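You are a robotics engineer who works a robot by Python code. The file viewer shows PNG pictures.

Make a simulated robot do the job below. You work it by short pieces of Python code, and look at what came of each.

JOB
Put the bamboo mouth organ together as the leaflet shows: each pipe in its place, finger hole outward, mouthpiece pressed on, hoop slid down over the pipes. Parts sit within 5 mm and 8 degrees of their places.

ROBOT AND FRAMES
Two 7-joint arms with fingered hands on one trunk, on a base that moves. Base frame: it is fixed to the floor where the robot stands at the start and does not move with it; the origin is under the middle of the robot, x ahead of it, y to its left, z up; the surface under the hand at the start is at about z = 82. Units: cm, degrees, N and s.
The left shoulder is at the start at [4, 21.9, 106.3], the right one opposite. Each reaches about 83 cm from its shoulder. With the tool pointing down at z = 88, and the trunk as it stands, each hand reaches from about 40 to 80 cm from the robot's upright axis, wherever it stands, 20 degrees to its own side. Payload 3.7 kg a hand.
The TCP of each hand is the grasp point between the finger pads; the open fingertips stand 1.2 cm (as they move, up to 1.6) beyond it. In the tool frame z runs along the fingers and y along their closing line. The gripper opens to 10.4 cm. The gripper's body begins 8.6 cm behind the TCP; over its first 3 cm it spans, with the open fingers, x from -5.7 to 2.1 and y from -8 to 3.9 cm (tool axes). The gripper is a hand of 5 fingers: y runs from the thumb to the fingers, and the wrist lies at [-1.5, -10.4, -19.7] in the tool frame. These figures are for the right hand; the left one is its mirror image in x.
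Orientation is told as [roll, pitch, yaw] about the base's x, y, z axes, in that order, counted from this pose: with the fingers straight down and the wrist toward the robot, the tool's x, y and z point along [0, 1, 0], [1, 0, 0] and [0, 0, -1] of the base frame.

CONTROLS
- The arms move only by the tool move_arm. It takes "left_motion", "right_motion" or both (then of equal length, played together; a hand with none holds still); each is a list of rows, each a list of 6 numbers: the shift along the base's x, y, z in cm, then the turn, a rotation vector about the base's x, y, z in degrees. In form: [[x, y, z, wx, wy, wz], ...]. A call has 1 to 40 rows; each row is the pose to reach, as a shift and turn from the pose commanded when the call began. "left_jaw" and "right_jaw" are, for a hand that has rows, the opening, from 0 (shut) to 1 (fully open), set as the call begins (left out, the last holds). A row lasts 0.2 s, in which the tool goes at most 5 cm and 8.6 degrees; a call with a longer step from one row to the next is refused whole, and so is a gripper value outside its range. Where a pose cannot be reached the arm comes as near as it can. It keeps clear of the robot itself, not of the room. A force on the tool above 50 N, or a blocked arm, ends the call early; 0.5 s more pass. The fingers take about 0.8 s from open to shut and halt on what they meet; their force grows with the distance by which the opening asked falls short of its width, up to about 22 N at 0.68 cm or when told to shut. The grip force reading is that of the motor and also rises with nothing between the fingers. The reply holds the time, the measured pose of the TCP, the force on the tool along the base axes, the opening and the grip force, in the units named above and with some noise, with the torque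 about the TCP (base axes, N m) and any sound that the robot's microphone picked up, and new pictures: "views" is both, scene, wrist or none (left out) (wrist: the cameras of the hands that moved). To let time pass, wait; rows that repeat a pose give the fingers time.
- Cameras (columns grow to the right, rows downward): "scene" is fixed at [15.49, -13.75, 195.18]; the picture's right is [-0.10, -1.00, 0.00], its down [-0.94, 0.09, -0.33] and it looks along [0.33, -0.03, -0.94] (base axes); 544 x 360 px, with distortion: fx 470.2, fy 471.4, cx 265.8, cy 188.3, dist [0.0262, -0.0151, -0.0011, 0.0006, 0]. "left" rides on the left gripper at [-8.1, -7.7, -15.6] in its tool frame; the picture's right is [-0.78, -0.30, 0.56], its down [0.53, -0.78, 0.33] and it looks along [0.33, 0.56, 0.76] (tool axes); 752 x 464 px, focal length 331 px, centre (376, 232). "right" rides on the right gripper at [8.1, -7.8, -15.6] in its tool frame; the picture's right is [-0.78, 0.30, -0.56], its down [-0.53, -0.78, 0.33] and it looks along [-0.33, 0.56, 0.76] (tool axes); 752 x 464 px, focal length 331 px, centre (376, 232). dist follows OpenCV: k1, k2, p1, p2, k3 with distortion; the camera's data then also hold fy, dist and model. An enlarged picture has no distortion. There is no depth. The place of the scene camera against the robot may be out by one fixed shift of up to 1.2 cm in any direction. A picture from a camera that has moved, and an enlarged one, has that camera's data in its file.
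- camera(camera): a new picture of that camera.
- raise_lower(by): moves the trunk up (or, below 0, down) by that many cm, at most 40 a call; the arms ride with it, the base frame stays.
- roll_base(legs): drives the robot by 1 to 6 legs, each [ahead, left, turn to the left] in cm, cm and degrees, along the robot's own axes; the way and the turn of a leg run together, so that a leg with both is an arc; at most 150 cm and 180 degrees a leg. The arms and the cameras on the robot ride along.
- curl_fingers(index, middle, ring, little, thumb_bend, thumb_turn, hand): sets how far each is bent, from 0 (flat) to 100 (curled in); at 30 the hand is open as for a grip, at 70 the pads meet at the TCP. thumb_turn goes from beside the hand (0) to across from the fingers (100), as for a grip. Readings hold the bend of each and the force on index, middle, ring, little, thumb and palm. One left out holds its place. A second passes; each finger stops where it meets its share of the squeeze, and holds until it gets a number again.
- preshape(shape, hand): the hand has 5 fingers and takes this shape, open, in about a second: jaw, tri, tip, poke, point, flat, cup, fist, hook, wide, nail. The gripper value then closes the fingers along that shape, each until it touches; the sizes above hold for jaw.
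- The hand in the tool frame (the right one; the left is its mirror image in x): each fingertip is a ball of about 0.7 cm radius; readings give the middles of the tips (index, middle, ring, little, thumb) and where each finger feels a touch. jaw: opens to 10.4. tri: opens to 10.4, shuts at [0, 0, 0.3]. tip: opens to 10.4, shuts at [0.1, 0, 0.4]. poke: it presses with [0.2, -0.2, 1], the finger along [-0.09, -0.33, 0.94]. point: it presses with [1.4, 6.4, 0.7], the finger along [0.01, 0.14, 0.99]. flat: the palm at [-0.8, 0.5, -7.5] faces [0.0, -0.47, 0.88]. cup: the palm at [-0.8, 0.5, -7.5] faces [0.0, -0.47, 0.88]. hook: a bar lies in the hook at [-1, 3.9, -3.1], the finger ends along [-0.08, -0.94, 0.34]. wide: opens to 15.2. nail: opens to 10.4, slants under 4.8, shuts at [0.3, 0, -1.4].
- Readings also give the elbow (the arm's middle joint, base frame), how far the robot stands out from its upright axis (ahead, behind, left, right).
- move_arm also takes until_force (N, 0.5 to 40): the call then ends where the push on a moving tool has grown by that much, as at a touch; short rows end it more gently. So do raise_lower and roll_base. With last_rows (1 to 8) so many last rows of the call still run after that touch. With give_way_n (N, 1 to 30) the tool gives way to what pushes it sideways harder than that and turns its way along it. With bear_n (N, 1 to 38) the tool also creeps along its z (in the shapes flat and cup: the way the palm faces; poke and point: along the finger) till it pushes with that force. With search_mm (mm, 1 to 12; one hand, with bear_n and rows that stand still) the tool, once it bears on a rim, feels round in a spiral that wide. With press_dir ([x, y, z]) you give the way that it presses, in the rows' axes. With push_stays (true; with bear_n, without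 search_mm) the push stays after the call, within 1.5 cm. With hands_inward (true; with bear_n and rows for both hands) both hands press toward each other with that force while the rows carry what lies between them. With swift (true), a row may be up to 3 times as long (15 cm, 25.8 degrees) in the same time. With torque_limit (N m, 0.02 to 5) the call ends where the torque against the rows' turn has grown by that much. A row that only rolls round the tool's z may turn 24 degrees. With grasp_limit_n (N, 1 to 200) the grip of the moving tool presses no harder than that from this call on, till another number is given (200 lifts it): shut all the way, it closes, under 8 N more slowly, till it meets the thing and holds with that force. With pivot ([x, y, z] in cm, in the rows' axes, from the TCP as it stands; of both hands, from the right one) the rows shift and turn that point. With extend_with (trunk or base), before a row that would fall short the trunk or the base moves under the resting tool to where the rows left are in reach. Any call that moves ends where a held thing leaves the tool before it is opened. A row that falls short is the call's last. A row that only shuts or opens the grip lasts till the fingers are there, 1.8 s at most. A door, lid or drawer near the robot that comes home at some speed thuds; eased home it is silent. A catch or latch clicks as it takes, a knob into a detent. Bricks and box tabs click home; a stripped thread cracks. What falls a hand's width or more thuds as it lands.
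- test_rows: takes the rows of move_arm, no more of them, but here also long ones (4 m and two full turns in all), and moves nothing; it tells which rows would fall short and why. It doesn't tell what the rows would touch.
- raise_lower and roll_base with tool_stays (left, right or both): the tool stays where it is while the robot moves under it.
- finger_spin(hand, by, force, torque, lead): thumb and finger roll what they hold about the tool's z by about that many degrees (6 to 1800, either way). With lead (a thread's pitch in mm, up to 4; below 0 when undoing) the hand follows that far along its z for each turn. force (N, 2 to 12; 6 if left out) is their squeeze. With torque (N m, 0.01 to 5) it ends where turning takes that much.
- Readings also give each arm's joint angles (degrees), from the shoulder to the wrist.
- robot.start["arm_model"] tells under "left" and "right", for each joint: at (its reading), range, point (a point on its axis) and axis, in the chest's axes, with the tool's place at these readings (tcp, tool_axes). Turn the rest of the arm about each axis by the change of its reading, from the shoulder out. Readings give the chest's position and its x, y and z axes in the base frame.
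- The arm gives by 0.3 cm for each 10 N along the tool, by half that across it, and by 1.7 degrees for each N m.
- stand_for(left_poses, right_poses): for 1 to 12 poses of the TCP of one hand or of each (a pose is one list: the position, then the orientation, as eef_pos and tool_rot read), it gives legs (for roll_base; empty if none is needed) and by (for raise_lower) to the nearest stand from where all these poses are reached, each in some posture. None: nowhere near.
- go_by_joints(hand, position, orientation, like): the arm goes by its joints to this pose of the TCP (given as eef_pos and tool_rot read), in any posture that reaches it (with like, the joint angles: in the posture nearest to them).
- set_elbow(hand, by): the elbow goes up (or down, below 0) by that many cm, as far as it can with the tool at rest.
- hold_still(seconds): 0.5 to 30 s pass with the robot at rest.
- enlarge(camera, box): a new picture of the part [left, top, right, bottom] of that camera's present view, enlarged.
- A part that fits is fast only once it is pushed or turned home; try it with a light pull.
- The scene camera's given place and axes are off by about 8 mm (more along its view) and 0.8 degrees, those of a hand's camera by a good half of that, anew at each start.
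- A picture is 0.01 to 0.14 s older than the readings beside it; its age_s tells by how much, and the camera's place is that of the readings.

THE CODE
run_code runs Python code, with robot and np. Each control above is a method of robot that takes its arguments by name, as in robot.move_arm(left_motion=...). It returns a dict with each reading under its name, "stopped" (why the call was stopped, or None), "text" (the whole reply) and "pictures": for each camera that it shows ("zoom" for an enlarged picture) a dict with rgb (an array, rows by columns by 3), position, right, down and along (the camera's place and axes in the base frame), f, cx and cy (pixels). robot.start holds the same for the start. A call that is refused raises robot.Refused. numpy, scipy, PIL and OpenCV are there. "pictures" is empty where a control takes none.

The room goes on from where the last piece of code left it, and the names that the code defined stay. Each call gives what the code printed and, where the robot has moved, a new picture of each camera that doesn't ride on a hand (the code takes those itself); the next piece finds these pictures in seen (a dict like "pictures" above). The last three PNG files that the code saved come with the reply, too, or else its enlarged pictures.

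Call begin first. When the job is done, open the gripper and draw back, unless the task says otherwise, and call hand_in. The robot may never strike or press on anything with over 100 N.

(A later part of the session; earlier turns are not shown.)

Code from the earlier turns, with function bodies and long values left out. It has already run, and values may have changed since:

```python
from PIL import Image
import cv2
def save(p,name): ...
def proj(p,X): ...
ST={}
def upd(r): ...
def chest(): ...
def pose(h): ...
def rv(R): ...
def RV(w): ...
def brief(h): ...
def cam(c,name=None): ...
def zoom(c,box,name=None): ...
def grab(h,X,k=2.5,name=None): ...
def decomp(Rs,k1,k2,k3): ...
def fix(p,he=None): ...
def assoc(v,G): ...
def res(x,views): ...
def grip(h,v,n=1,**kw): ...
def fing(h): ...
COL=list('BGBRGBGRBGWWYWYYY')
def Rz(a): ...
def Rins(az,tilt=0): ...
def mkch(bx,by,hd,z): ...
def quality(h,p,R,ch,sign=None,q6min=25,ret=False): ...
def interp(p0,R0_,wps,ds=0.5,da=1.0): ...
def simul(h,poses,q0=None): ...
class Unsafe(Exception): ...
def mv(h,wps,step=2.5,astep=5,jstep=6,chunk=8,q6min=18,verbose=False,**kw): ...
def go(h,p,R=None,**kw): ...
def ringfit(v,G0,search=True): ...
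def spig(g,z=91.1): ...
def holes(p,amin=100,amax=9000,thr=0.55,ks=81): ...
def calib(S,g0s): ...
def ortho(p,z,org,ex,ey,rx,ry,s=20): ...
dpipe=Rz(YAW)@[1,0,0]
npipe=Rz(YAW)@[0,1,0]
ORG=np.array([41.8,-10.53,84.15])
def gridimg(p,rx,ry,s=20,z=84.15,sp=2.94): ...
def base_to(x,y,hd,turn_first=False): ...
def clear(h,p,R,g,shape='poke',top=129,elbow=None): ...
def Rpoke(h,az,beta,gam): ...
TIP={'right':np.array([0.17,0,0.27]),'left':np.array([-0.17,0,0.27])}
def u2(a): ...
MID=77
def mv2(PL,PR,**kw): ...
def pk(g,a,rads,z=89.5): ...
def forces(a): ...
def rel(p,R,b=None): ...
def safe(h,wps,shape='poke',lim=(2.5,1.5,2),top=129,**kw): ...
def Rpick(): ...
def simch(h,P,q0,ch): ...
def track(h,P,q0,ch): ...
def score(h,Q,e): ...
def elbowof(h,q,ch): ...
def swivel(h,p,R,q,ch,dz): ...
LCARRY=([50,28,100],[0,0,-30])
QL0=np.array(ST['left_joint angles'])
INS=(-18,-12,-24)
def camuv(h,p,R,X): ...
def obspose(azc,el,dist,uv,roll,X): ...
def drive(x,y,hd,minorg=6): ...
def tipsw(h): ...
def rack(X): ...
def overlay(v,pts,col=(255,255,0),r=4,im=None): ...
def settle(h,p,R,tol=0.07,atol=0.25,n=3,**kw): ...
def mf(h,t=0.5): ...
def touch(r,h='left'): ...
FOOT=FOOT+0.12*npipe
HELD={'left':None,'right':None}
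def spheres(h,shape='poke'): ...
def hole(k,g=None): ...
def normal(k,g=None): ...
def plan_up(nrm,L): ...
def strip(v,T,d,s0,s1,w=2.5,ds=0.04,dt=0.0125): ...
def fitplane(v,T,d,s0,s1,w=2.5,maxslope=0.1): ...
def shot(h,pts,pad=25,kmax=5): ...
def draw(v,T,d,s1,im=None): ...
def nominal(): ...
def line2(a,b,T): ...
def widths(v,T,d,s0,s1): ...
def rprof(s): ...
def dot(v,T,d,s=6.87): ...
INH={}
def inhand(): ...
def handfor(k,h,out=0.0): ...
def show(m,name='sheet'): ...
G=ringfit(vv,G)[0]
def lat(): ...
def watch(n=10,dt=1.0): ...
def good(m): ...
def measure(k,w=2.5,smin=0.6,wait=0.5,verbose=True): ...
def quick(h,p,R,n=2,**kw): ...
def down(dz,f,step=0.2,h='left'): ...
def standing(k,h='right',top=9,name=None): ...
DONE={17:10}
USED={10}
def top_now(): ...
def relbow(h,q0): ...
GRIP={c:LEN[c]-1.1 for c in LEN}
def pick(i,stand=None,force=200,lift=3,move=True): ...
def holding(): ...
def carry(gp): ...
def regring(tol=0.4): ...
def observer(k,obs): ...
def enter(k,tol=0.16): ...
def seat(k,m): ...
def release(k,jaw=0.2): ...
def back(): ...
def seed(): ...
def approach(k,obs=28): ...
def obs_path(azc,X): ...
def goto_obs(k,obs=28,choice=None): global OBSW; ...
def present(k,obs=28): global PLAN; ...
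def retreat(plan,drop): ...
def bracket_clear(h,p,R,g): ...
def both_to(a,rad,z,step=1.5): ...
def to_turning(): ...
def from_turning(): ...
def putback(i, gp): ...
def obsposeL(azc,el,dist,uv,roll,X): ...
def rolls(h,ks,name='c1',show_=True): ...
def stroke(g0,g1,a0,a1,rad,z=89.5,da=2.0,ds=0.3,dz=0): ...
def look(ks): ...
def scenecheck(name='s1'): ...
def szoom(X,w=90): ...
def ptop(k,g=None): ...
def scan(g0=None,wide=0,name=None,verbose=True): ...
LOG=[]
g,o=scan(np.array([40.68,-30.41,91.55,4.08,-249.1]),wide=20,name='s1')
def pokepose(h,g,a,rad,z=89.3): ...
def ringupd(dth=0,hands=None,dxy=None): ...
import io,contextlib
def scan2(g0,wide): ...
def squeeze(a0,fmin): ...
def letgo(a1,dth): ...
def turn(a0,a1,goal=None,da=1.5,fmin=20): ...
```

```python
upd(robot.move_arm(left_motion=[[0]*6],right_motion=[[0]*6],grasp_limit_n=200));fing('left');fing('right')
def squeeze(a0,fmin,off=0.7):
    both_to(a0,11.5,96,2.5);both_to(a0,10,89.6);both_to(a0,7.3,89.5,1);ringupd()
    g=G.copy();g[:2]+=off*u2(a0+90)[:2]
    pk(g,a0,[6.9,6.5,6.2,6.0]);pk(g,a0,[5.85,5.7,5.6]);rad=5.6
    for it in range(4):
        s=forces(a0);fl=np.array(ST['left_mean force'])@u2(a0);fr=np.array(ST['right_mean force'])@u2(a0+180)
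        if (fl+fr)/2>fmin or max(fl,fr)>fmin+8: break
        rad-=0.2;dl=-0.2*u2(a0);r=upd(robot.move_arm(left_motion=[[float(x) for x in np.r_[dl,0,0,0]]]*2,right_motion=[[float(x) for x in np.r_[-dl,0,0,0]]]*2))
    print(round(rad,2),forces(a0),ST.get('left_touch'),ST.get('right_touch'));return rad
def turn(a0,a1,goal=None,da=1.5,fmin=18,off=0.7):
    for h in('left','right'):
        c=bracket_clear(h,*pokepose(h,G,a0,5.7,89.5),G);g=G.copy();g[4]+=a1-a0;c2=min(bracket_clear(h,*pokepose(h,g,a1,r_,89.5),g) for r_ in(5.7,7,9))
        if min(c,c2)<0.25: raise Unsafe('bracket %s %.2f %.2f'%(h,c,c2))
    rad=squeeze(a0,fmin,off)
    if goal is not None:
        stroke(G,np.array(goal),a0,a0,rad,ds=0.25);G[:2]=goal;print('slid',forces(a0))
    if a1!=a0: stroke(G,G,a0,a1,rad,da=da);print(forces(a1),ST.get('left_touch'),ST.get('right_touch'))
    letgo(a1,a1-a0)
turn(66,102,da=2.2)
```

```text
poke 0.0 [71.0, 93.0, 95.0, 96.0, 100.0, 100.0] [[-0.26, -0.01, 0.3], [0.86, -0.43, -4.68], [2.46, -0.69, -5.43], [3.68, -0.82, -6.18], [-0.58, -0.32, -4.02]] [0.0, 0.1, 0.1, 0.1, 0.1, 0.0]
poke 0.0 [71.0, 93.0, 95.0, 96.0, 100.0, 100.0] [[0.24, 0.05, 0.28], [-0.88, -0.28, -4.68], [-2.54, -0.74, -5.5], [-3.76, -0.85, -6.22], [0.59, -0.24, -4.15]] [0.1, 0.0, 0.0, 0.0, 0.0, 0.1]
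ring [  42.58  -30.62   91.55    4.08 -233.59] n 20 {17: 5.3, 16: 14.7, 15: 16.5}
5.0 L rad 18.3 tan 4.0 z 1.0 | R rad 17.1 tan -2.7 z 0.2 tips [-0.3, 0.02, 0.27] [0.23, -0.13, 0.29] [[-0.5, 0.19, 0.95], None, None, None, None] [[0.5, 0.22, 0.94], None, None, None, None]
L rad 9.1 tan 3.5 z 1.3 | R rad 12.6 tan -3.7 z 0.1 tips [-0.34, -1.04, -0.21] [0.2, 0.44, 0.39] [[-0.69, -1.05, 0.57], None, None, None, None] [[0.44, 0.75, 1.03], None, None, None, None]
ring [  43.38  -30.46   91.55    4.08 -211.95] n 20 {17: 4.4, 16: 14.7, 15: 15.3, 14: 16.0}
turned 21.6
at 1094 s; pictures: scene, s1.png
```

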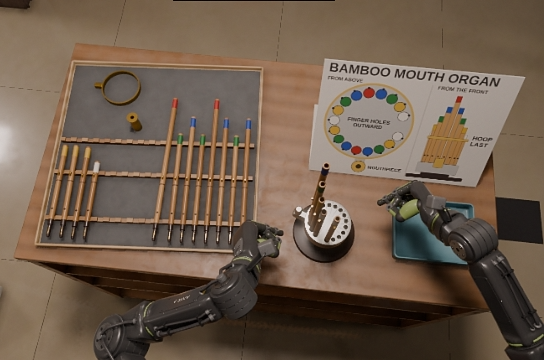

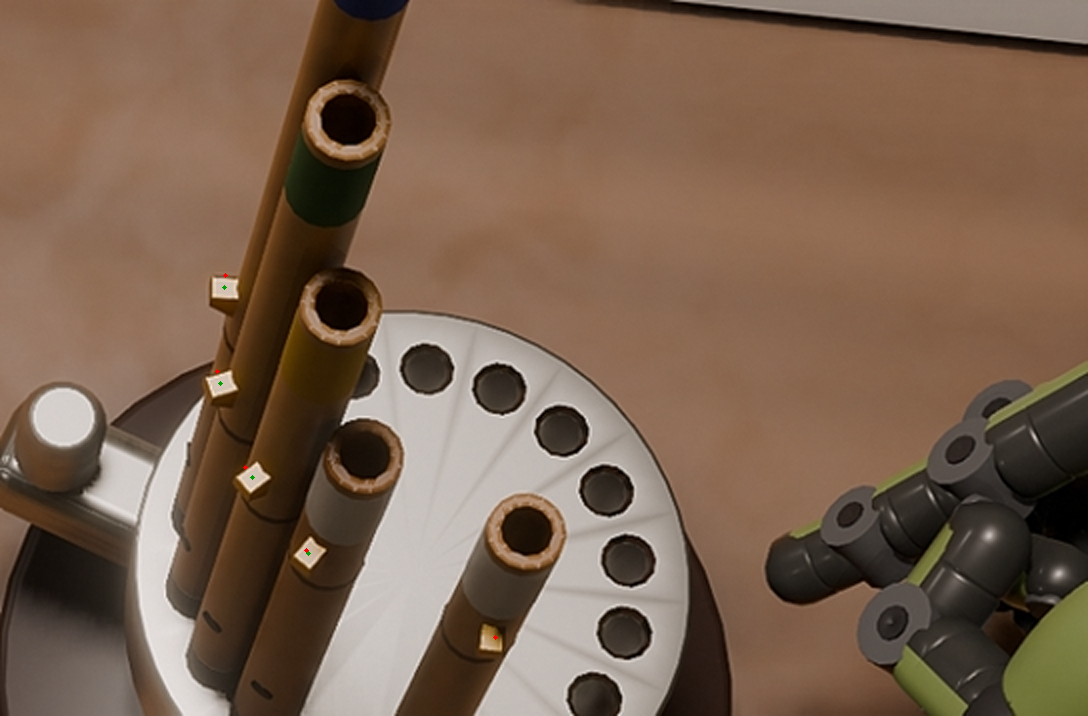

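```python
from_turning();print(drive(*INS))
def handsph(h,yt=1.1):
    S=[(0,yt,0.35,.75),(0.05,yt+.4,-.35,.8),(0.1,yt+.75,-1,.85),(0.2,yt+1.4,-2.2,.85),(0.3,yt+2,-3.4,.95),(.45,3.2,-5.2,1.05),(0.6,3.0,-7,1.4),
       (0,-yt,0.3,.78),(0,-yt-.6,-.7,.9),(0,-yt-1.2,-1.7,1.0),(0.1,-3.1,-3.3,1.2),(0.2,-3.5,-5,1.7),(0.3,-3.3,-7.5,2.1),(0.2,-3.5,-10,2.2)]
    for x,dz in((-1,0),(-2.6,-.5),(-4.1,-1.4)): S+=[(x,3.1,-2.3+dz,.98),(x,2,-2.8+dz,.85),(x,0.9,-3.3+dz,.85),(x,-.3,-5+dz,.8),(x,3.2,-4.6+dz,1)]
    for x in(-4,-1.7,0.5):
        for y,z in((2.2,-7),(0,-9.5),(-2,-12),(-4.5,-14)): S.append((x,y,z,1.9))
    S+=[(-1.5,-7.1,-15.3,4),(-1.5,-10.4,-19.7,5),(8.1,-7.8,-15.6,2.8),(4,-8.5,-17,1.5)];S=np.array(S,float)
    if h=='left': S[:,0]*=-1
    return S
def obst(X,r,skip=()):
    rad=np.hypot(X[:,0]-G[0],X[:,1]-G[1]);D=[np.hypot(np.maximum(rad-5.25,0),np.maximum(X[:,2]-91.55,0))-r,np.hypot(np.maximum(rad-7.6,0),np.maximum(X[:,2]-83.7,0))-r]
    for B in(spig(G,90.2),spig(G,88.2)): D.append(np.linalg.norm(X-B,axis=1)-r-1.15)
    for k in DONE:
        if k in skip: continue
        t=ptop(k);D.append(np.hypot(np.maximum(np.hypot(X[:,0]-t[0],X[:,1]-t[1])-0.6,0),np.maximum(X[:,2]-t[2],0))-r)
    return np.min(D,0)
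def clear2(p,R,skip=(),yt=1.1):
    S=handsph('left',yt);c=obst(p+S[:,:3]@R.T,S[:,3],skip).min();c2=9
    if HELD['left']:
        L=HELD['left'];T,d=(INH['T'],INH['d']) if 'T' in INH else (np.array([-L,0,.35]),np.array([1.,0,0]));s=np.arange(0.4,L,0.8)
        c2=obst(p+(T+s[:,None]*d)@R.T,np.where(s<2.8,0.38,0.6),skip).min()
    return c,c2
def safe2(wps,skip=(),lim=(0.5,0.5),yt=1.1,**kw):
    wps=[(np.array(p,float),R) for p,R in wps];p0,R_=pose('left');P=interp(p0,R_,wps,0.7,1.5)
    cl=np.array([clear2(a,b,skip,yt) for a,b in P]);c0=np.array(clear2(p0,R_,skip,yt))
    if (cl.min(0)<np.minimum(lim,c0-0.1)).any(): raise Unsafe('organ clearance %s at %s'%(cl.min(0),cl.argmin(0)/len(P)))
    c3=np.min([clear('left',a,b,G,'tri')[1:] for a,b in P[::2]],0)
    if (c3<[1.5,2]).any(): raise Unsafe('table/leaflet clearance %s'%c3)
    return mv('left',wps,**kw)
def upway(L,c0,a=145):
    zi=91.55+L+1.0;pre=(np.r_[(G[:3]+15*u2(a))[:2],zi+2],Rins(a-180))
    mid=(c0[0]*0.5+pre[0]*0.5+[0,3,0.12*L],RV(0.35*rv(pre[1]@c0[1].T))@c0[1]);m2=(pre[0]*0.85+c0[0]*0.15,RV(0.7*rv(pre[1]@c0[1].T))@c0[1]);m2[0][2]=zi+2
    return mid,m2,pre
def armrange(L,b,tz,drop,hp,verbose=False):
    ch=mkch(*b,tz);c0=rel(np.array(LCARRY[0])+[0,0,tz-106],LCARRY[1],b);mid,m2,pre=upway(L,c0)
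    Q,e=track('left',interp(*c0,[mid],4,8),QL0,ch);q=swivel('left',*mid,Q[-1],ch,-drop) if drop else Q[-1];p=np.r_[hp[:2],88.6+L]
    Q,e=track('left',interp(*mid,[m2,pre,(p,Rins(-35))],4,8),q,ch);s0=score('left',Q,e);rng=[]
    for sg in(-1,1):
        q=Q[-1];a=145
        while True:
            Q2,e=track('left',[(p,Rins(a+5*sg-180))],q,ch);E=elbowof('left',Q2[-1],ch);ec=np.hypot(max(34.6+0.207*E[1]-E[0],0),max(E[2]-85,0))-6.5
            if score('left',Q2,e)<10 or ec<2 or abs(a-145)>80: break
            a+=5*sg;q=Q2[-1]
        rng.append(a)
    return round(s0),rng
hpF=np.array([48,-31]);hpN=np.array([41,-29])
for b in [INS,(-14,-12,-24),(-14,-20,-24),(-10,-4,-40),(-18,-20,-13)]:
    for c in 'WGR':
        print(b,c,[(dr,armrange(GRIP[c],b,106,dr,hpN),armrange(GRIP[c],b,106,dr,hpF)[1]) for dr in(0,7,14)])
```

```text
tip 3.03 [58.0, 93.0, 95.0, 96.0, 59.0, 100.0] [[-0.01, 2.19, 0.42], [0.86, -0.43, -4.68], [2.46, -0.69, -5.43], [3.76, -0.74, -6.18], [-0.01, -2.46, 0.35]] [0.0, 0.1, 0.0, 0.0, 0.1, 0.0]
l p=[ 42.24  -0.43 100.02] rot=[0.2, 0.0, -43.7] F=[0.6, 0.0, -0.5] open=3.03 gf=0.1 q=[77.4, 61.1, -50.7, 101.6, 84.5, -82.0, 7.0] stop=None r p=[ 14.8  -63.47  95.03] rot=[-0.1, 0.2, -3.3] F=[0.3, 0.1, 0.4] open=0.0 gf=0.0 q=[76.8, 98.8, -64.2, 123.1, 88.4, -64.1, 17.1] stop=None
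[-18.21, -12.05, -23.8]
(-18, -12, -24) W [(0, (-5, [145, 145]), [145, 145]), (7, (12, [145, 230]), [110, 145]), (14, (9, [90, 210]), [110, 200])]
(-18, -12, -24) G [(0, (5, [145, 215]), [110, 145]), (7, (23, [95, 225]), [110, 225]), (14, (5, [95, 225]), [110, 215])]
(-18, -12, -24) R [(0, (21, [100, 230]), [120, 225]), (7, (8, [100, 230]), [120, 220]), (14, (4, [100, 230]), [120, 220])]
(-14, -12, -24) W [(0, (2, [145, 205]), [145, 145]), (7, (9, [145, 220]), [145, 230]), (14, (6, [85, 210]), [100, 205])]
(-14, -12, -24) G [(0, (9, [145, 205]), [145, 145]), (7, (21, [85, 210]), [100, 230]), (14, (4, [85, 220]), [100, 220])]
(-14, -12, -24) R [(0, (22, [90, 215]), [110, 230]), (7, (6, [90, 210]), [110, 225]), (14, (4, [90, 210]), [110, 225])]
(-14, -20, -24) W [(0, (-5, [145, 145]), [145, 145]), (7, (4, [85, 220]), [95, 230]), (14, (3, [95, 215]), [100, 205])]
(-14, -20, -24) G [(0, (7, [145, 200]), [100, 145]), (7, (18, [90, 205]), [100, 230]), (14, (3, [95, 210]), [100, 230])]
(-14, -20, -24) R [(0, (24, [90, 210]), [105, 230]), (7, (3, [95, 200]), [105, 230]), (14, (3, [95, 200]), [105, 230])]
(-10, -4, -40) W [(0, (-1, [140, 190]), [145, 205]), (7, (-1, [135, 190]), [145, 215]), (14, (-1, [145, 145]), [145, 145])]
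(-10, -4, -40) G [(0, (9, [140, 190]), [145, 210]), (7, (9, [70, 190]), [85, 215]), (14, (2, [70, 190]), [85, 220])]
(-10, -4, -40) R [(0, (28, [75, 195]), [95, 230]), (7, (2, [75, 190]), [95, 230]), (14, (2, [75, 190]), [95, 230])]
(-18, -20, -13) W [(0, (-4, [145, 145]), [120, 145]), (7, (18, [100, 230]), [115, 220]), (14, (12, [100, 200]), [115, 195])]
(-18, -20, -13) G [(0, (11, [100, 145]), [120, 150]), (7, (27, [100, 230]), [120, 225]), (14, (4, [100, 215]), [120, 205])]
(-18, -20, -13) R [(0, (25, [110, 230]), [125, 230]), (7, (12, [110, 230]), [125, 220]), (14, (3, [110, 230]), [125, 215])]
at 1115 s; pictures: scene
```

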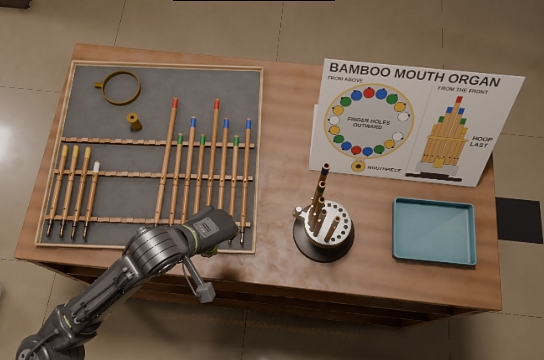

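```python
BIAS=np.array([0.2,-0.05,0])
def up(L,after,dropset=(0,4,7,10,14)):
    global PLAN
    c0=pose('left');ch=chest();q0=np.array(ST['left_joint angles']);mid,m2,pre=upway(L,c0);Qa,ea=track('left',interp(*c0,[mid],3,6),q0,ch);out=[]
    for drop in dropset:
        q=swivel('left',*mid,Qa[-1],ch,-drop) if drop else Qa[-1]
        Q,e=track('left',interp(*mid,[m2,pre]+list(after),3,6),q,ch)
        E=np.array([elbowof('left',x,ch) for x in Q]);edge=E[:,0]-(34.6+0.207*E[:,1]);ec=np.hypot(np.maximum(-edge,0),np.maximum(E[:,2]-85,0)).min()-6.5
        out.append((round(score('left',Q,e)) if ec>2 else -2,drop))
    out.sort(key=lambda o:-o[0]);print('drops',out);drop=out[0][1]
    if out[0][0]<7: raise Unsafe('no good arm path')
    PLAN=((mid,m2,pre),drop);safe('left',[mid],'tri',step=3,astep=6)
    if drop: upd(robot.set_elbow(hand='left',by=-drop))
    safe('left',[m2,pre],'tri',step=3,astep=6)
def home_left():
    (mid,m2,pre),drop=PLAN;safe('left',[m2,mid],'tri',step=3,astep=6)
    if drop: upd(robot.set_elbow(hand='left',by=drop))
    safe('left',[rel(*LCARRY)],'tri',step=3,astep=6)
def grasppose(k,a,c,back=0):
    return hole(k)+BIAS+[0,0,GRIP[c]-2.93]+(0.35+back)*u2(a),Rins(a-180)
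def aim(k,a,c):
    """refine the grasp pose sideways from the left camera's view of the standing pipe"""
    upd(robot.hold_still(seconds=0.6));T=hole(k)+BIAS-[0,0,2.93];d=np.array([0,0,1.]);L=GRIP[c]
    v=shot('left',[T+(L+1.5)*d,T+(L-9)*d],pad=30);q=fitplane(v,T,d,L-(3 if c!='W' else 2.2),L+0.8,1.1,0.01);X=T+L*d
    off=float(-(q['N']@(X-q['o']))/(q['N']@u2(a+90)));print('aim off',round(off,2),'score',q['score'])
    Image.fromarray(overlay(v,[T+off*u2(a+90)+s*d for s in np.arange(L-8,L+1.2,1)],(0,255,0),2)).save('pick.png');return off,q['score']
ringupd();k=14;a=174;c='B'
up(GRIP[c],[grasppose(k,a,c,6),grasppose(k,a,c)])
p,R=grasppose(k,a,c,8);safe2([(p+[0,0,3],R),grasppose(k,a,c,3.2)],yt=2.0,jaw=0.24);print(brief('left'),clear2(*grasppose(k,a,c),(k,),2.0))
off,sc=aim(k,a,c);z=szoom(ptop(k),100);save(z,'s1.png')
```

```text
ring [  43.38  -30.46   91.55    4.08 -211.96] n 18 {17: 4.4, 16: 14.5, 15: 15.2, 14: 16.0}
drops [(31, 0), (17, 4), (4, 7), (4, 10), (4, 14)]
l p=[ 41.73 -26.47 121.22] rot=[90.2, 0.1, -96.3] F=[-1.4, -0.1, 0.0] open=2.41 gf=0.0 q=[85.4, 35.8, -54.9, 110.9, 27.3, -62.4, -36.2] stop=None (np.float64(3.4783578904518264), 9)
aim off 0.03 score 2.76
at 1124 s; pictures: scene, pick.png, s1.png
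```

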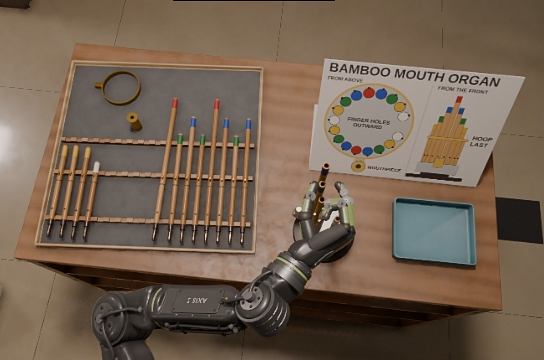

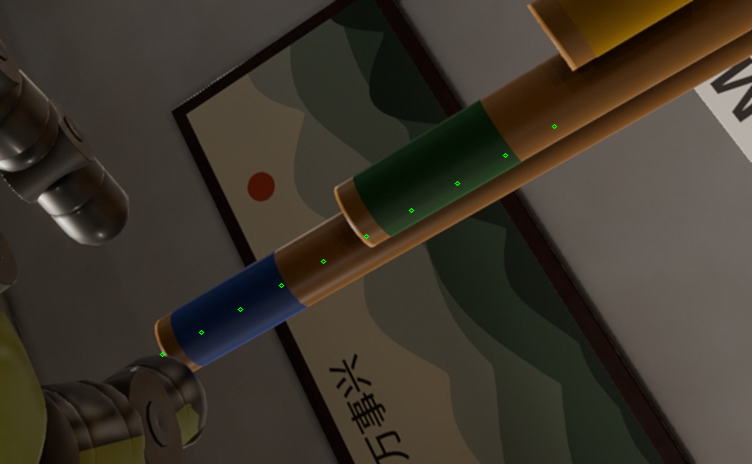

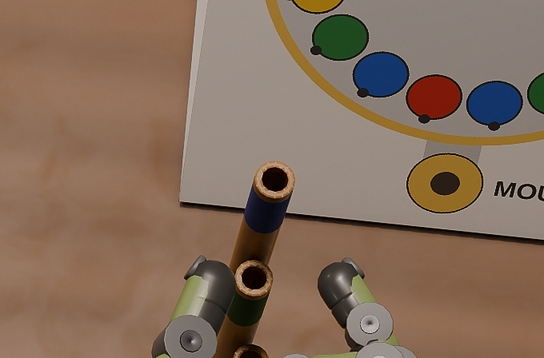

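```python
p,R=grasppose(k,a,c);p=p+off*u2(a+90)
go('left',p,R,step=0.8,until_force=3);print(settle('left',p,R));fing('left')
z=szoom(ptop(k),90);im=overlay(z,tipsw('left')[[0,4]]-BIAS);im=overlay(z,[ptop(k)-[0,0,1.1]],(0,255,0),4,im);Image.fromarray(cv2.resize(im,None,fx=1.5,fy=1.5)).save('s1.png')
```

```text
(array([-0.09, -0.13, -0.09]), array([ 0.19, -0.12, -0.3 ]))
tip 2.41 [60.0, 93.0, 95.0, 96.0, 61.0, 100.0] [[0.02, 1.92, 0.4], [0.86, -0.43, -4.68], [2.46, -0.69, -5.43], [3.7, -0.78, -6.18], [0.0, -2.16, 0.28]] [0.0, 0.1, 0.1, 0.0, 0.1, 0.0]
at 1128 s; pictures: scene, s1.png
```

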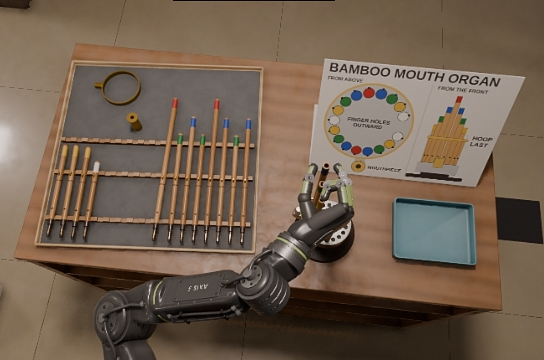

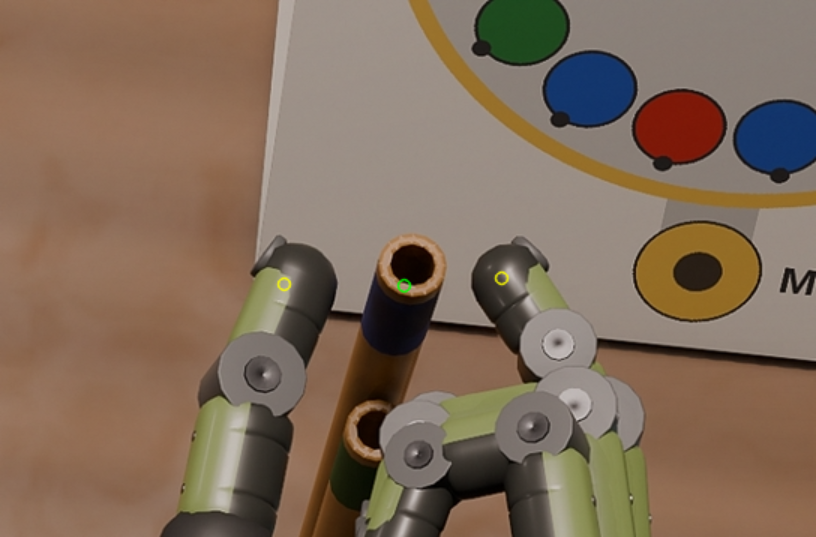

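```python
def close_lift(k,c,lift=4.0):
    r=grip('left',0.0,grasp_limit_n=8,n=1);r=grip('left',0.0,grasp_limit_n=200,n=3);print('grip',ST['left_opening'],ST['left_grasp_force'],touch(r),ST['left_contact_force']);holding()
    r=down(-lift,5,0.3)
    if r['stopped']: raise Unsafe('stuck in the socket')
    HELD['left']=GRIP[c];INH.clear();i=DONE.pop(k);holding();return i
def out_of_ring(k,a):
    p,R=pose('left');n=normal(k);pre=PLAN[0][2];W=[(p+4.5*u2(n)+[0,0,1],R)];dn=(145-n+180)%360-180;ns=int(abs(dn)//25)+1
    for j in range(1,ns+1): W.append((np.r_[(G[:3]+(9+3*j/ns)*u2(n+dn*j/ns))[:2],p[2]+1.5],Rins(a+(145-a)*j/ns-180)))
    safe2(W+[pre],lim=(0.5,0.15),step=1.5);holding()
i=close_lift(14,'B');out_of_ring(14,a);home_left();holding();print(lat());cam('left','left');
```

```text
grip 0.68 22.2 ['left_touch: [[-0.09, 0.68, 0.37], -, -, -, [-0.12, -0.63, 0.2]]'] [0.3, 0.8, 0.1]
down -4.00 of -4.0 F [0.4, -0.5, 0.1] stop False []
(-2.64, 2.509999990463257)
at 1144 s; pictures: scene, left.png
```

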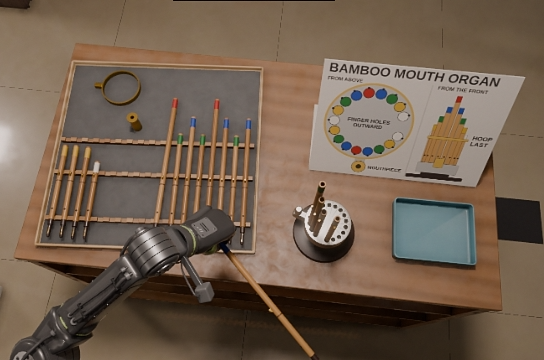

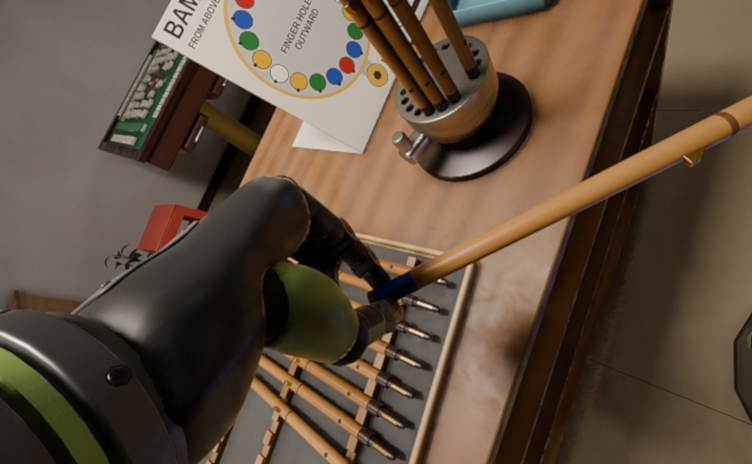

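```python
def putback(i,c,stand=None,shift=-0.3):
    COL[i]=c
    if stand is None: stand=(6.6,24,-48) if i>=10 else (6.6,24,-60)
    print('base',drive(*stand));holding()
    FOOT[i]=ORG+(2.903*i+0.12)*npipe+shift*dpipe;L=HELD['left'];gp=FOOT[i]+L*dpipe;droop=0.0007*L*L
    safe('left',[(gp+[0,0,10],Rpick())],'tri',step=3,astep=6);go('left',gp+[0,0,4.5],Rpick(),step=1.5)
    for dz in(3.0,2.0):
        upd(robot.hold_still(seconds=0.5));off,sc=lat();side=off+0.5*droop;print('side',round(side,2),sc)
        if sc<2.2: raise Unsafe('bad view')
        R=Rz(-np.degrees(side/L))@Rpick();quick('left',gp+[0,0,dz],R)
    settle('left',gp+[0,0,2.0],R,n=1);off,sc=lat();side=off+0.5*droop;print('side',round(side,2));R=Rz(-np.degrees(side/L))@Rpick();quick('left',gp+[0,0,1.6],R)
    r=down(pose('left')[0][2]-gp[2]-0.45,3);upd(robot.hold_still(seconds=0.5))
    z=szoom(FOOT[i]+14*dpipe,220);save(z,'s1.png')
    v=shot('left',[gp,gp-15*dpipe],pad=60);Image.fromarray(gridimg(v,(max(-1,L-19),L+3),(2.903*i-5,2.903*i+5),36,sp=2.903)).save('g1.png');return gp
def letdown(i,gp):
    grip('left',0.0,grasp_limit_n=4,n=4);grip('left',0.135);HELD['left']=None;USED.discard(i);p,R=pose('left')
    go('left',p+[0,0,3],R,step=0.6);go('left',gp+[0,0,11],Rpick(),step=2);safe('left',[rel(*LCARRY)],'tri',step=3,astep=6)
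gp=putback(8,'B')
```

```text
base [6.47, 23.54, -60.2]
side -1.84 2.619999885559082
side -2.61 2.859999895095825
side -3.09
down 0.88 of 1.059999999999991 F [-0.1, 0.2, -0.2] stop False []
at 1157 s; pictures: scene, s1.png, g1.png
```

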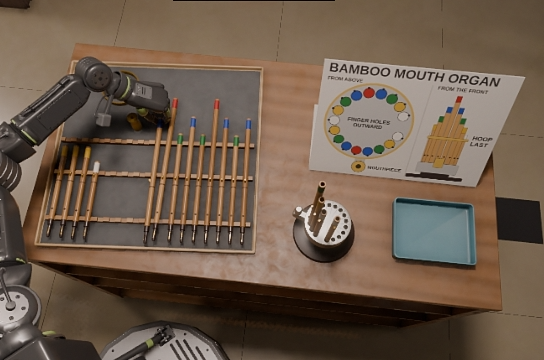

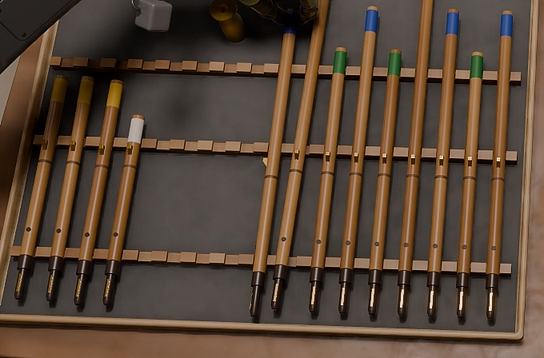

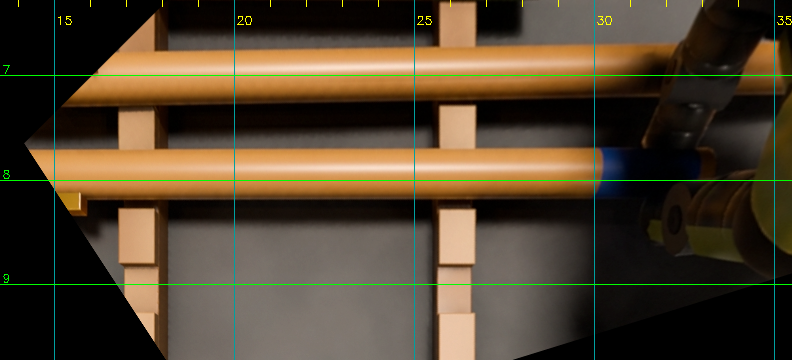

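```python
r=down(0.25,3);grip('left',0.0,grasp_limit_n=4,n=4);grip('left',0.135);HELD['left']=None;USED.discard(8);p,R=pose('left')
go('left',p+[0,0,3],R,step=0.6);go('left',gp-6*dpipe+[0,0,9],Rpick(),step=2)
v=grab('left',gp-16*dpipe,1.05);Image.fromarray(gridimg(v,(3,35),(2.903*8-5,2.903*8+5),28,sp=2.903)).save('g1.png')
safe('left',[rel(*LCARRY)],'tri',step=3,astep=6);z=szoom(FOOT[8]+16*dpipe,240);save(z,'s1.png')
```

```text
down 0.26 of 0.25 F [0.8, 0.3, 0.7] stop False []
at 1166 s; pictures: scene, g1.png, s1.png
```

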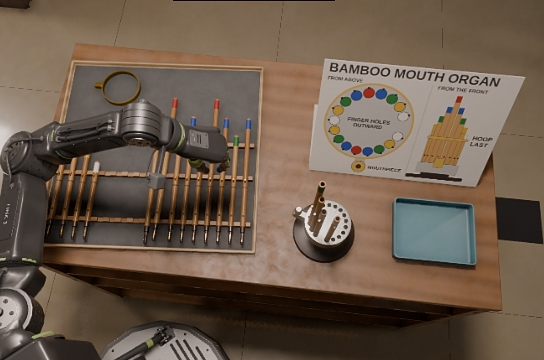

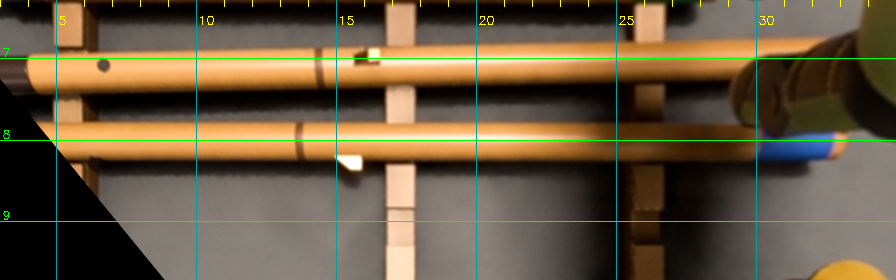

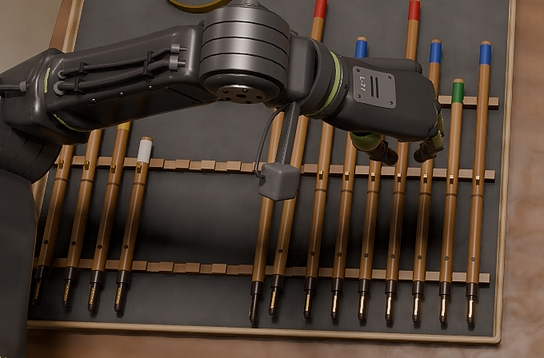

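```python
FOOT[8]-=0.35*dpipe;PHI={i:0 for i in range(17)};PHI[8]=-90
def take(k,a,jaw=0.24,lift=4.0):
    c=COL[DONE[k]];up(GRIP[c],[grasppose(k,a,c,6),grasppose(k,a,c)])
    yt=0.7+5.2*jaw;cl=clear2(*grasppose(k,a,c),(k,),yt)[0];print('grasp clearance',round(cl,2))
    if cl<0.2: raise Unsafe('grasp clearance')
    p,R=grasppose(k,a,c,8);safe2([(p+[0,0,3],R),grasppose(k,a,c,3.2)],yt=yt,jaw=jaw)
    off,sc=aim(k,a,c)
    if sc<2.2 or abs(off)>0.35: raise Unsafe('aim')
    p,R=grasppose(k,a,c);p=p+off*u2(a+90);r=go('left',p,R,step=0.8,until_force=3)
    if r['stopped']: raise Unsafe('touched')
    print(settle('left',p,R));return close_lift(k,c,lift)
print(drive(*INS));i=take(15,180);PHI[9]=103-180;out_of_ring(15,180);home_left();gp=putback(9,'G',shift=-0.1)
```

```text
[-17.86, -12.51, -23.5]
drops [(26, 0), (23, 4), (11, 7), (3, 10), (3, 14)]
grasp clearance 3.21
aim off 0.03 score 2.63
(array([-0.  ,  0.01, -0.04]), array([-0.1, -0.3,  0.2]))
grip 0.77 22.2 ['left_touch: [[-0.04, 0.74, 0.35], -, -, -, [-0.03, -0.59, 0.3]]'] [0.8, -0.7, -0.1]
down -4.02 of -4.0 F [0.0, -0.9, 0.2] stop False []
base [6.65, 24.42, -60.3]
side -1.62 2.819999933242798
side -1.17 2.8399999141693115
side -0.63
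down 0.87 of 1.039999999999995 F [-0.4, 0.4, 0.0] stop False []
at 1210 s; pictures: scene, pick.png, s1.png, g1.png
```

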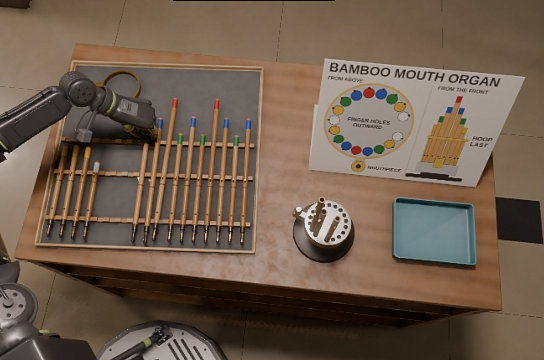

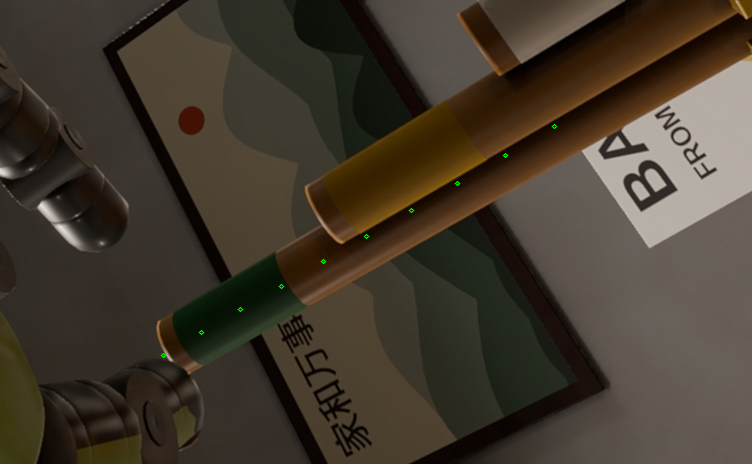

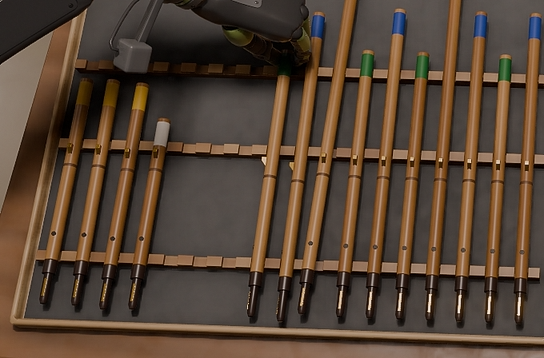

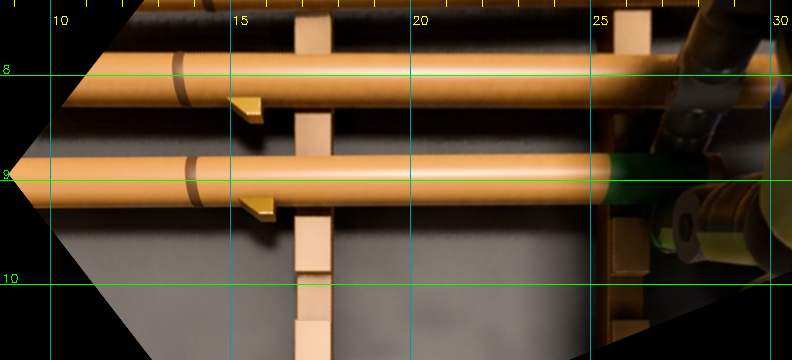

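```python
p,R=pose('left');quick('left',p+0.3*dpipe,R);r=down(pose('left')[0][2]-gp[2]-0.4,3);FOOT[9]=ORG+(2.903*9+0.12)*npipe;letdown(9,gp)
print(drive(*INS));i=take(16,180);PHI[12]=123-180;out_of_ring(16,180);home_left();gp=putback(12,'Y',shift=-0.1)
```

```text
down 0.02 of 0.06999999999999884 F [0.3, -0.3, 0.4] stop False []
[-17.92, -12.31, -24.1]
drops [(18, 0), (18, 4), (16, 7), (3, 10), (3, 14)]
grasp clearance 1.78
aim off 0.0 score 2.88
(array([ 0.12, -0.16, -0.04]), array([-0.2,  0.3, -0.3]))
grip 0.53 21.9 ['left_touch: [[-0.04, 0.62, 0.41], -, -, -, [0.01, -0.7, 0.25]]'] [0.5, 0.7, 0.0]
down -3.88 of -4.0 F [-0.3, 0.0, -0.7] stop False []
base [6.26, 24.11, -48.1]
side -0.28 2.630000114440918
side -0.46 2.740000009536743
side -0.29
down 0.98 of 1.1199999999999932 F [-0.2, 0.0, -0.5] stop False []
Traceback (most recent call last):
  File "code107", line 3, in <module>
    print(drive(*INS));i=take(16,180);PHI[12]=123-180;out_of_ring(16,180);home_left();gp=putback(12,'Y',shift=-0.1)
                                                                                         ~~~~~~~^^^^^^^^^^^^^^^^^^^
  File "code104", line 14, in putback
    z=szoom(FOOT[i]+14*dpipe,220);save(z,'s1.png')
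  File "code93", line 8, in szoom
    u,v=proj(fix(dict(seen['scene'],h='scene')),X);z=zoom('scene',[u-w/2,v-w/3,u+w/2,v+w/3]);z['h']='scene';return z
                                                     ~~~~^^^^^^^^^^^^^^^^^^^^^^^^^^^^^^^^^^^
  File "code7", line 35, in zoom
    p=robot.enlarge(camera=c,box=[int(round(b)) for b in box])['pictures']['zoom']
      ~~~~~~~~~~~~~^^^^^^^^^^^^^^^^^^^^^^^^^^^^^^^^^^^^^^^^^^^
Refused: -4 is not a number from 0 to 544
at 1263 s; pictures: scene, pick.png
```

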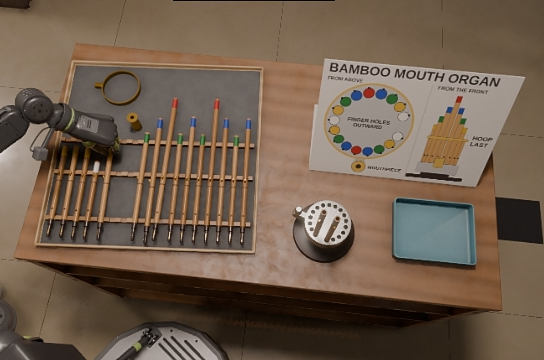

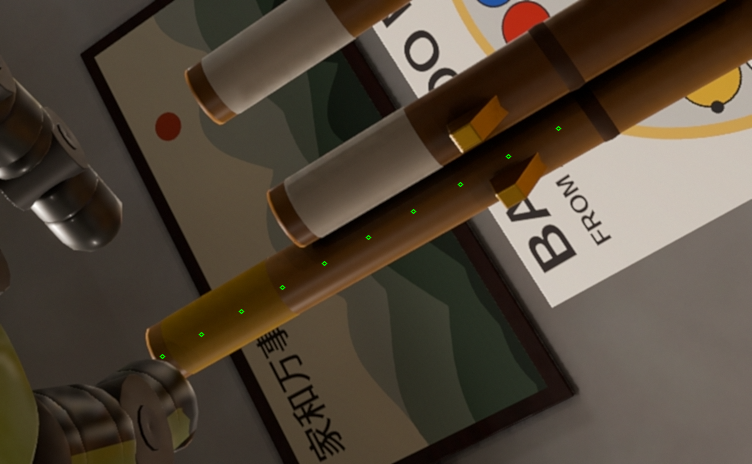

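```python
def szoom(X,w=90):
    u,v=proj(fix(dict(seen['scene'],h='scene')),X);u=np.clip(u,w/2+1,543-w/2);v=np.clip(v,w/3+1,359-w/3);z=zoom('scene',[u-w/2,v-w/3,u+w/2,v+w/3]);z['h']='scene';return z
i=12;L=HELD['left'];gp=FOOT[i]+L*dpipe;print(pose('left')[0]-gp)
v=shot('left',[gp,gp-15*dpipe],pad=60);Image.fromarray(gridimg(v,(max(-1,L-19),L+3),(2.903*i-5,2.903*i+5),36,sp=2.903)).save('g1.png')
```

```text
[ 0.04 -0.04  0.57]
at 1263 s; pictures: g1.png
```

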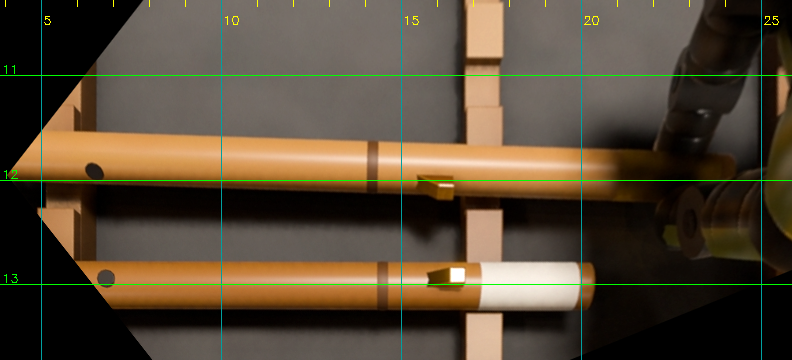

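```python
def lieview(i,L,z=84.15):
    gp=FOOT[i]+L*dpipe;upd(robot.hold_still(seconds=0.5));v=shot('left',[gp,gp-15*dpipe],pad=60)
    q=fitplane(v,np.r_[FOOT[i][:2],z],dpipe,max(L-16,4.5),L-3.5,1.5,0.08);o=[float(-(q['N']@(np.r_[(FOOT[i]+s*dpipe)[:2],z]-q['o']))/(q['N']@npipe)) for s in(5.3,L)]
    Image.fromarray(gridimg(v,(max(-1,L-19),L+3),(2.903*i-5,2.903*i+5),36,sp=2.903)).save('g1.png');print('off at first rail, at grip',np.round(o,2),q['score']);return o
def nestle(i):
    L=HELD['left'];gp=FOOT[i]+L*dpipe
    for it in range(4):
        o=lieview(i,L,pose('left')[0][2]-0.4)
        if abs(o[0])<0.3 and abs(o[1])<0.3: break
        p,R=pose('left');R2=Rz(np.degrees((o[0]-o[1])/(L-5.3)))@R;p2=p-o[1]*npipe
        quick('left',np.r_[p[:2],gp[2]+1.2],R);quick('left',np.r_[p2[:2],gp[2]+1.2],R2);down(pose('left')[0][2]-gp[2]-0.42,3)
    else: raise Unsafe('not in the notch')
    if pose('left')[0][2]-gp[2]>0.55: down(pose('left')[0][2]-gp[2]-0.4,3)
    return gp
gp=nestle(12)
```

```text
off at first rail, at grip [-0.7  -0.09] 2.55
down 0.60 of 0.7299999999999915 F [-0.1, -0.9, -0.2] stop False []
off at first rail, at grip [ 0.05 -0.12] 2.6
down 0.26 of 0.15999999999998804 F [0.4, -0.5, 0.7] stop False []
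at 1267 s; pictures: scene, g1.png
```

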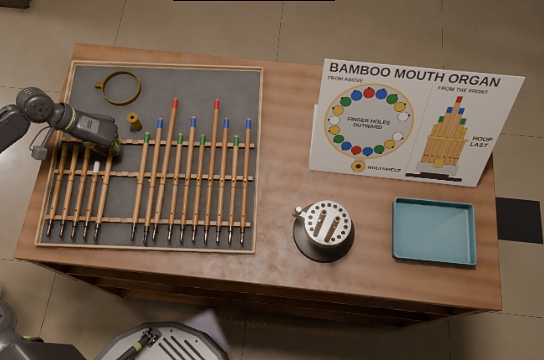

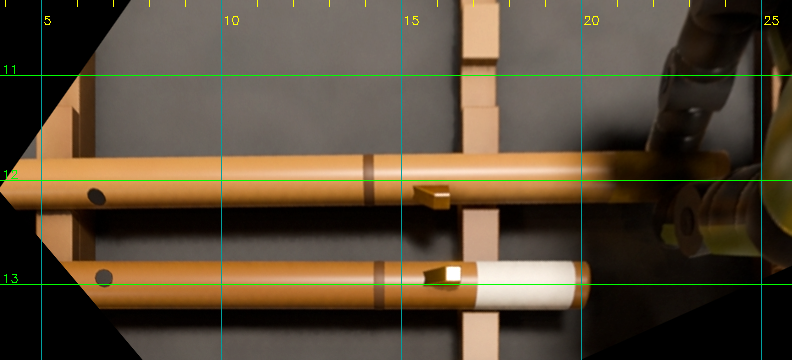

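```python
FOOT[12]-=0.15*dpipe;letdown(12,gp)
to_turning();upd(robot.move_arm(left_motion=[[0]*6],right_motion=[[0]*6],grasp_limit_n=200))
turn(86,116,da=2.0,off=0.2,fmin=17)
```

```text
[-12.86, -16.19, -13.4]
poke 0.0 [71.0, 93.0, 95.0, 96.0, 100.0, 98.0] [[-0.17, -0.06, 0.3], [0.84, -0.43, -4.69], [2.5, -0.66, -5.46], [3.69, -0.79, -6.2], [-0.85, -0.42, -3.89]] [0.1, 0.0, 0.1, 0.0, 0.0, 0.0]
l p=[ 48.07 -10.64 100.86] rot=[-45.7, 11.7, 12.6] F=[0.0, 0.0, -0.8] open=0.0 gf=0.0 q=[68.1, 51.1, -45.2, 101.7, 66.3, -73.0, 87.4] stop=None r p=[ 37.4  -46.62  99.2 ] rot=[45.3, 11.7, -42.9] F=[-0.7, 0.1, -0.1] open=0.0 gf=0.0 q=[76.0, 56.6, -60.9, 108.9, 64.8, -66.7, 100.3] stop=None
ring [  43.39  -30.45   91.55    4.08 -212.04] n 30 {17: 6.2}
4.8 L rad 20.1 tan 5.4 z 1.4 | R rad 16.1 tan 2.4 z 0.3 tips [-0.14, 0.02, 0.32] [0.19, 0.06, 0.25] [[-0.47, 0.45, 0.96], None, None, None, None] [[0.4, 0.2, 0.93], None, None, None, None]
L rad 16.7 tan -9.6 z 1.5 | R rad 16.7 tan -8.3 z -0.8 tips [-0.15, 0.29, 0.39] [0.24, 0.13, 0.31] [[-0.41, 0.56, 0.95], None, None, None, None] [[0.42, 0.0, 0.74], None, None, None, None]
ring [  43.63  -30.36   91.55    4.08 -192.62] n 24 {}
turned 19.4
at 1317 s; pictures: scene, s1.png
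```

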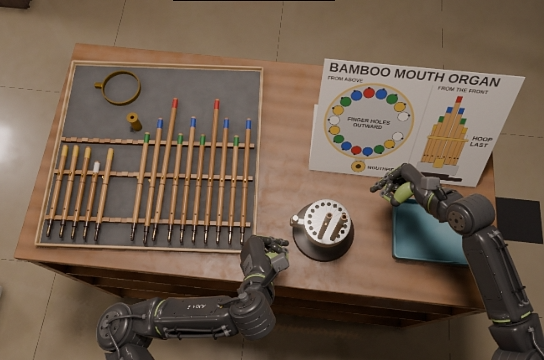

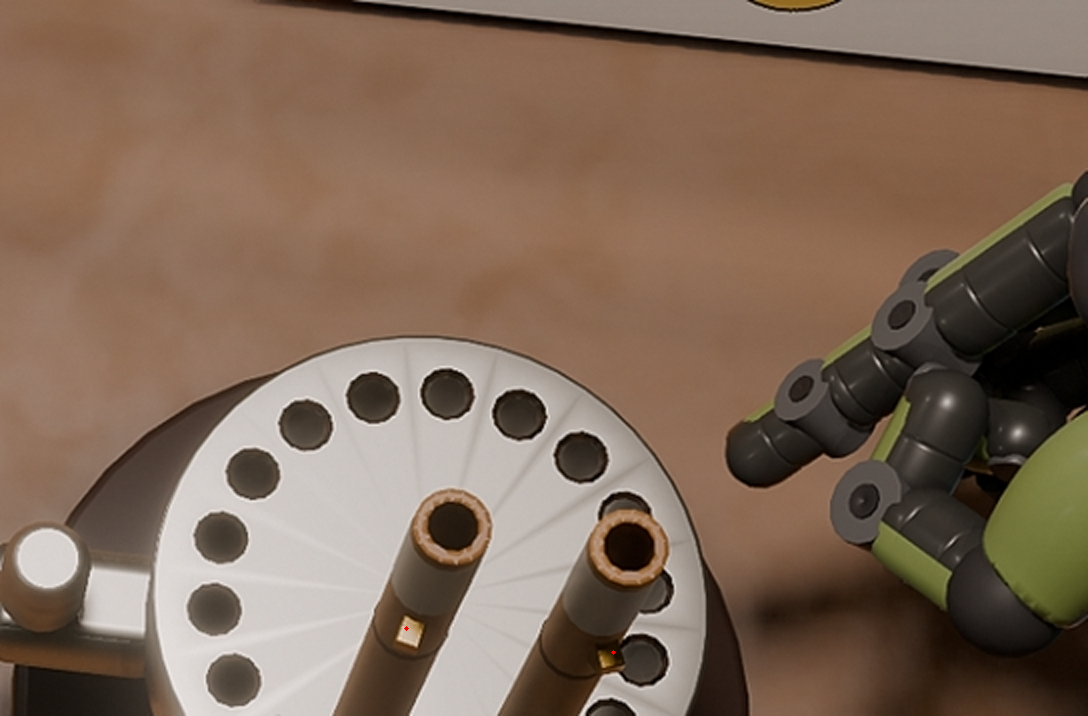

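```python
for h in('left','right'):
    P=[pokepose(h,G,a,11.5,96) for a in range(116,20,-4)]+[pokepose(h,G,26,r_,z_) for r_,z_ in((10,93),(10,89.5),(7.5,89.5),(5.5,89.5))];Q,E=simul(h,P)
    print(h,np.round(Q[-6:]),E[-6:].round(1),[round(bracket_clear(h,*pokepose(h,G,a,5.7,89.5),G),2) for a in(26,30,34)],np.min([clear(h,a_,b_,G,top=110) for a_,b_ in P],0))
```

```text
left [[ 76.  20. -47.  54.  79. -69.  39.]
 [ 77.  17. -47.  48.  81. -69.  33.]
 [ 72.  20. -48.  57.  79. -66.  39.]
 [ 69.  20. -48.  56.  78. -63.  36.]
 [ 66.  22. -49.  64.  76. -63.  43.]
 [ 65.  23. -50.  70.  74. -63.  48.]] [0. 0. 0. 0. 0. 0.] [np.float64(0.8), np.float64(0.57), np.float64(0.37)] [1.11 5.44 7.05]
right [[  78.   37.  -71.  127.   40. -103.  151.]
 [  79.   34.  -72.  127.   40. -106.  154.]
 [  76.   34.  -75.  124.   35. -101.  153.]
 [  72.   35.  -78.  124.   30.  -98.  155.]
 [  73.   31.  -78.  118.   30.  -97.  154.]
 [  73.   28.  -78.  114.   30.  -95.  153.]] [0. 0. 0. 0. 0. 0.] [np.float64(8.49), np.float64(8.66), np.float64(8.81)] [ 1.8   5.44 10.33]
at 1317 s; pictures: none, as the robot has not moved
```

```python
def stroke(g0,g1,a0,a1,rad,z=89.5,da=2.0,ds=0.3,dz=0):
    n=int(np.ceil(max(abs(a1-a0)/da,np.linalg.norm(np.array(g1[:2])-g0[:2])/ds)))
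    P=lambda h,t:pokepose(h,np.array(g0[:2])+(np.array(g1[:2])-g0[:2])*t,a0+(a1-a0)*t,rad,z)
    i=0
    while i<n:
        j=min(n,i+40);rows={}
        for h in('left','right'):
            p0,R_=P(h,i/n);rows[h+'_motion']=[[float(x) for x in np.r_[P(h,t/n)[0]-p0,rv(P(h,t/n)[1]@R_.T)]] for t in range(i+1,j+1)]
        t=robot.test_rows(**rows)['text']
        if not t.startswith('every row is in reach'): raise Unsafe(t[:400])
        r=upd(robot.move_arm(**rows));i=j
        if r['stopped']: raise Unsafe(r['stopped'])
def arc_to(a0,a1):
    for h in('left','right'): safe(h,[pokepose(h,G,a,12,96.5) for a in np.linspace(a0,a1,5)[1:]],lim=(0.7,1.5,2),step=2.5)
arc_to(116,31);turn(31,66,da=2.0,off=0.2,fmin=17)
```

```text
ring [  43.63  -30.36   91.55    4.08 -192.62] n 23 {}
5.0 L rad 16.4 tan -1.7 z 0.3 | R rad 20.0 tan -2.0 z 2.9 tips [-0.18, 0.26, 0.4] [0.21, -0.04, 0.3] [[-0.36, 0.04, 0.58], None, None, None, None] [[0.6, 0.39, 1.06], None, None, None, None]
L rad 15.7 tan -1.8 z -1.6 | R rad 13.0 tan 0.4 z -2.5 tips [-0.27, -0.31, 0.2] [0.2, 0.15, 0.38] [[-0.44, -0.5, 0.48], None, None, None, None] [[0.58, 0.44, 1.0], None, None, None, None]
ring [  42.18  -29.85   91.55    4.08 -166.29] n 24 {}
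turned 26.3
at 1347 s; pictures: scene, s1.png
```

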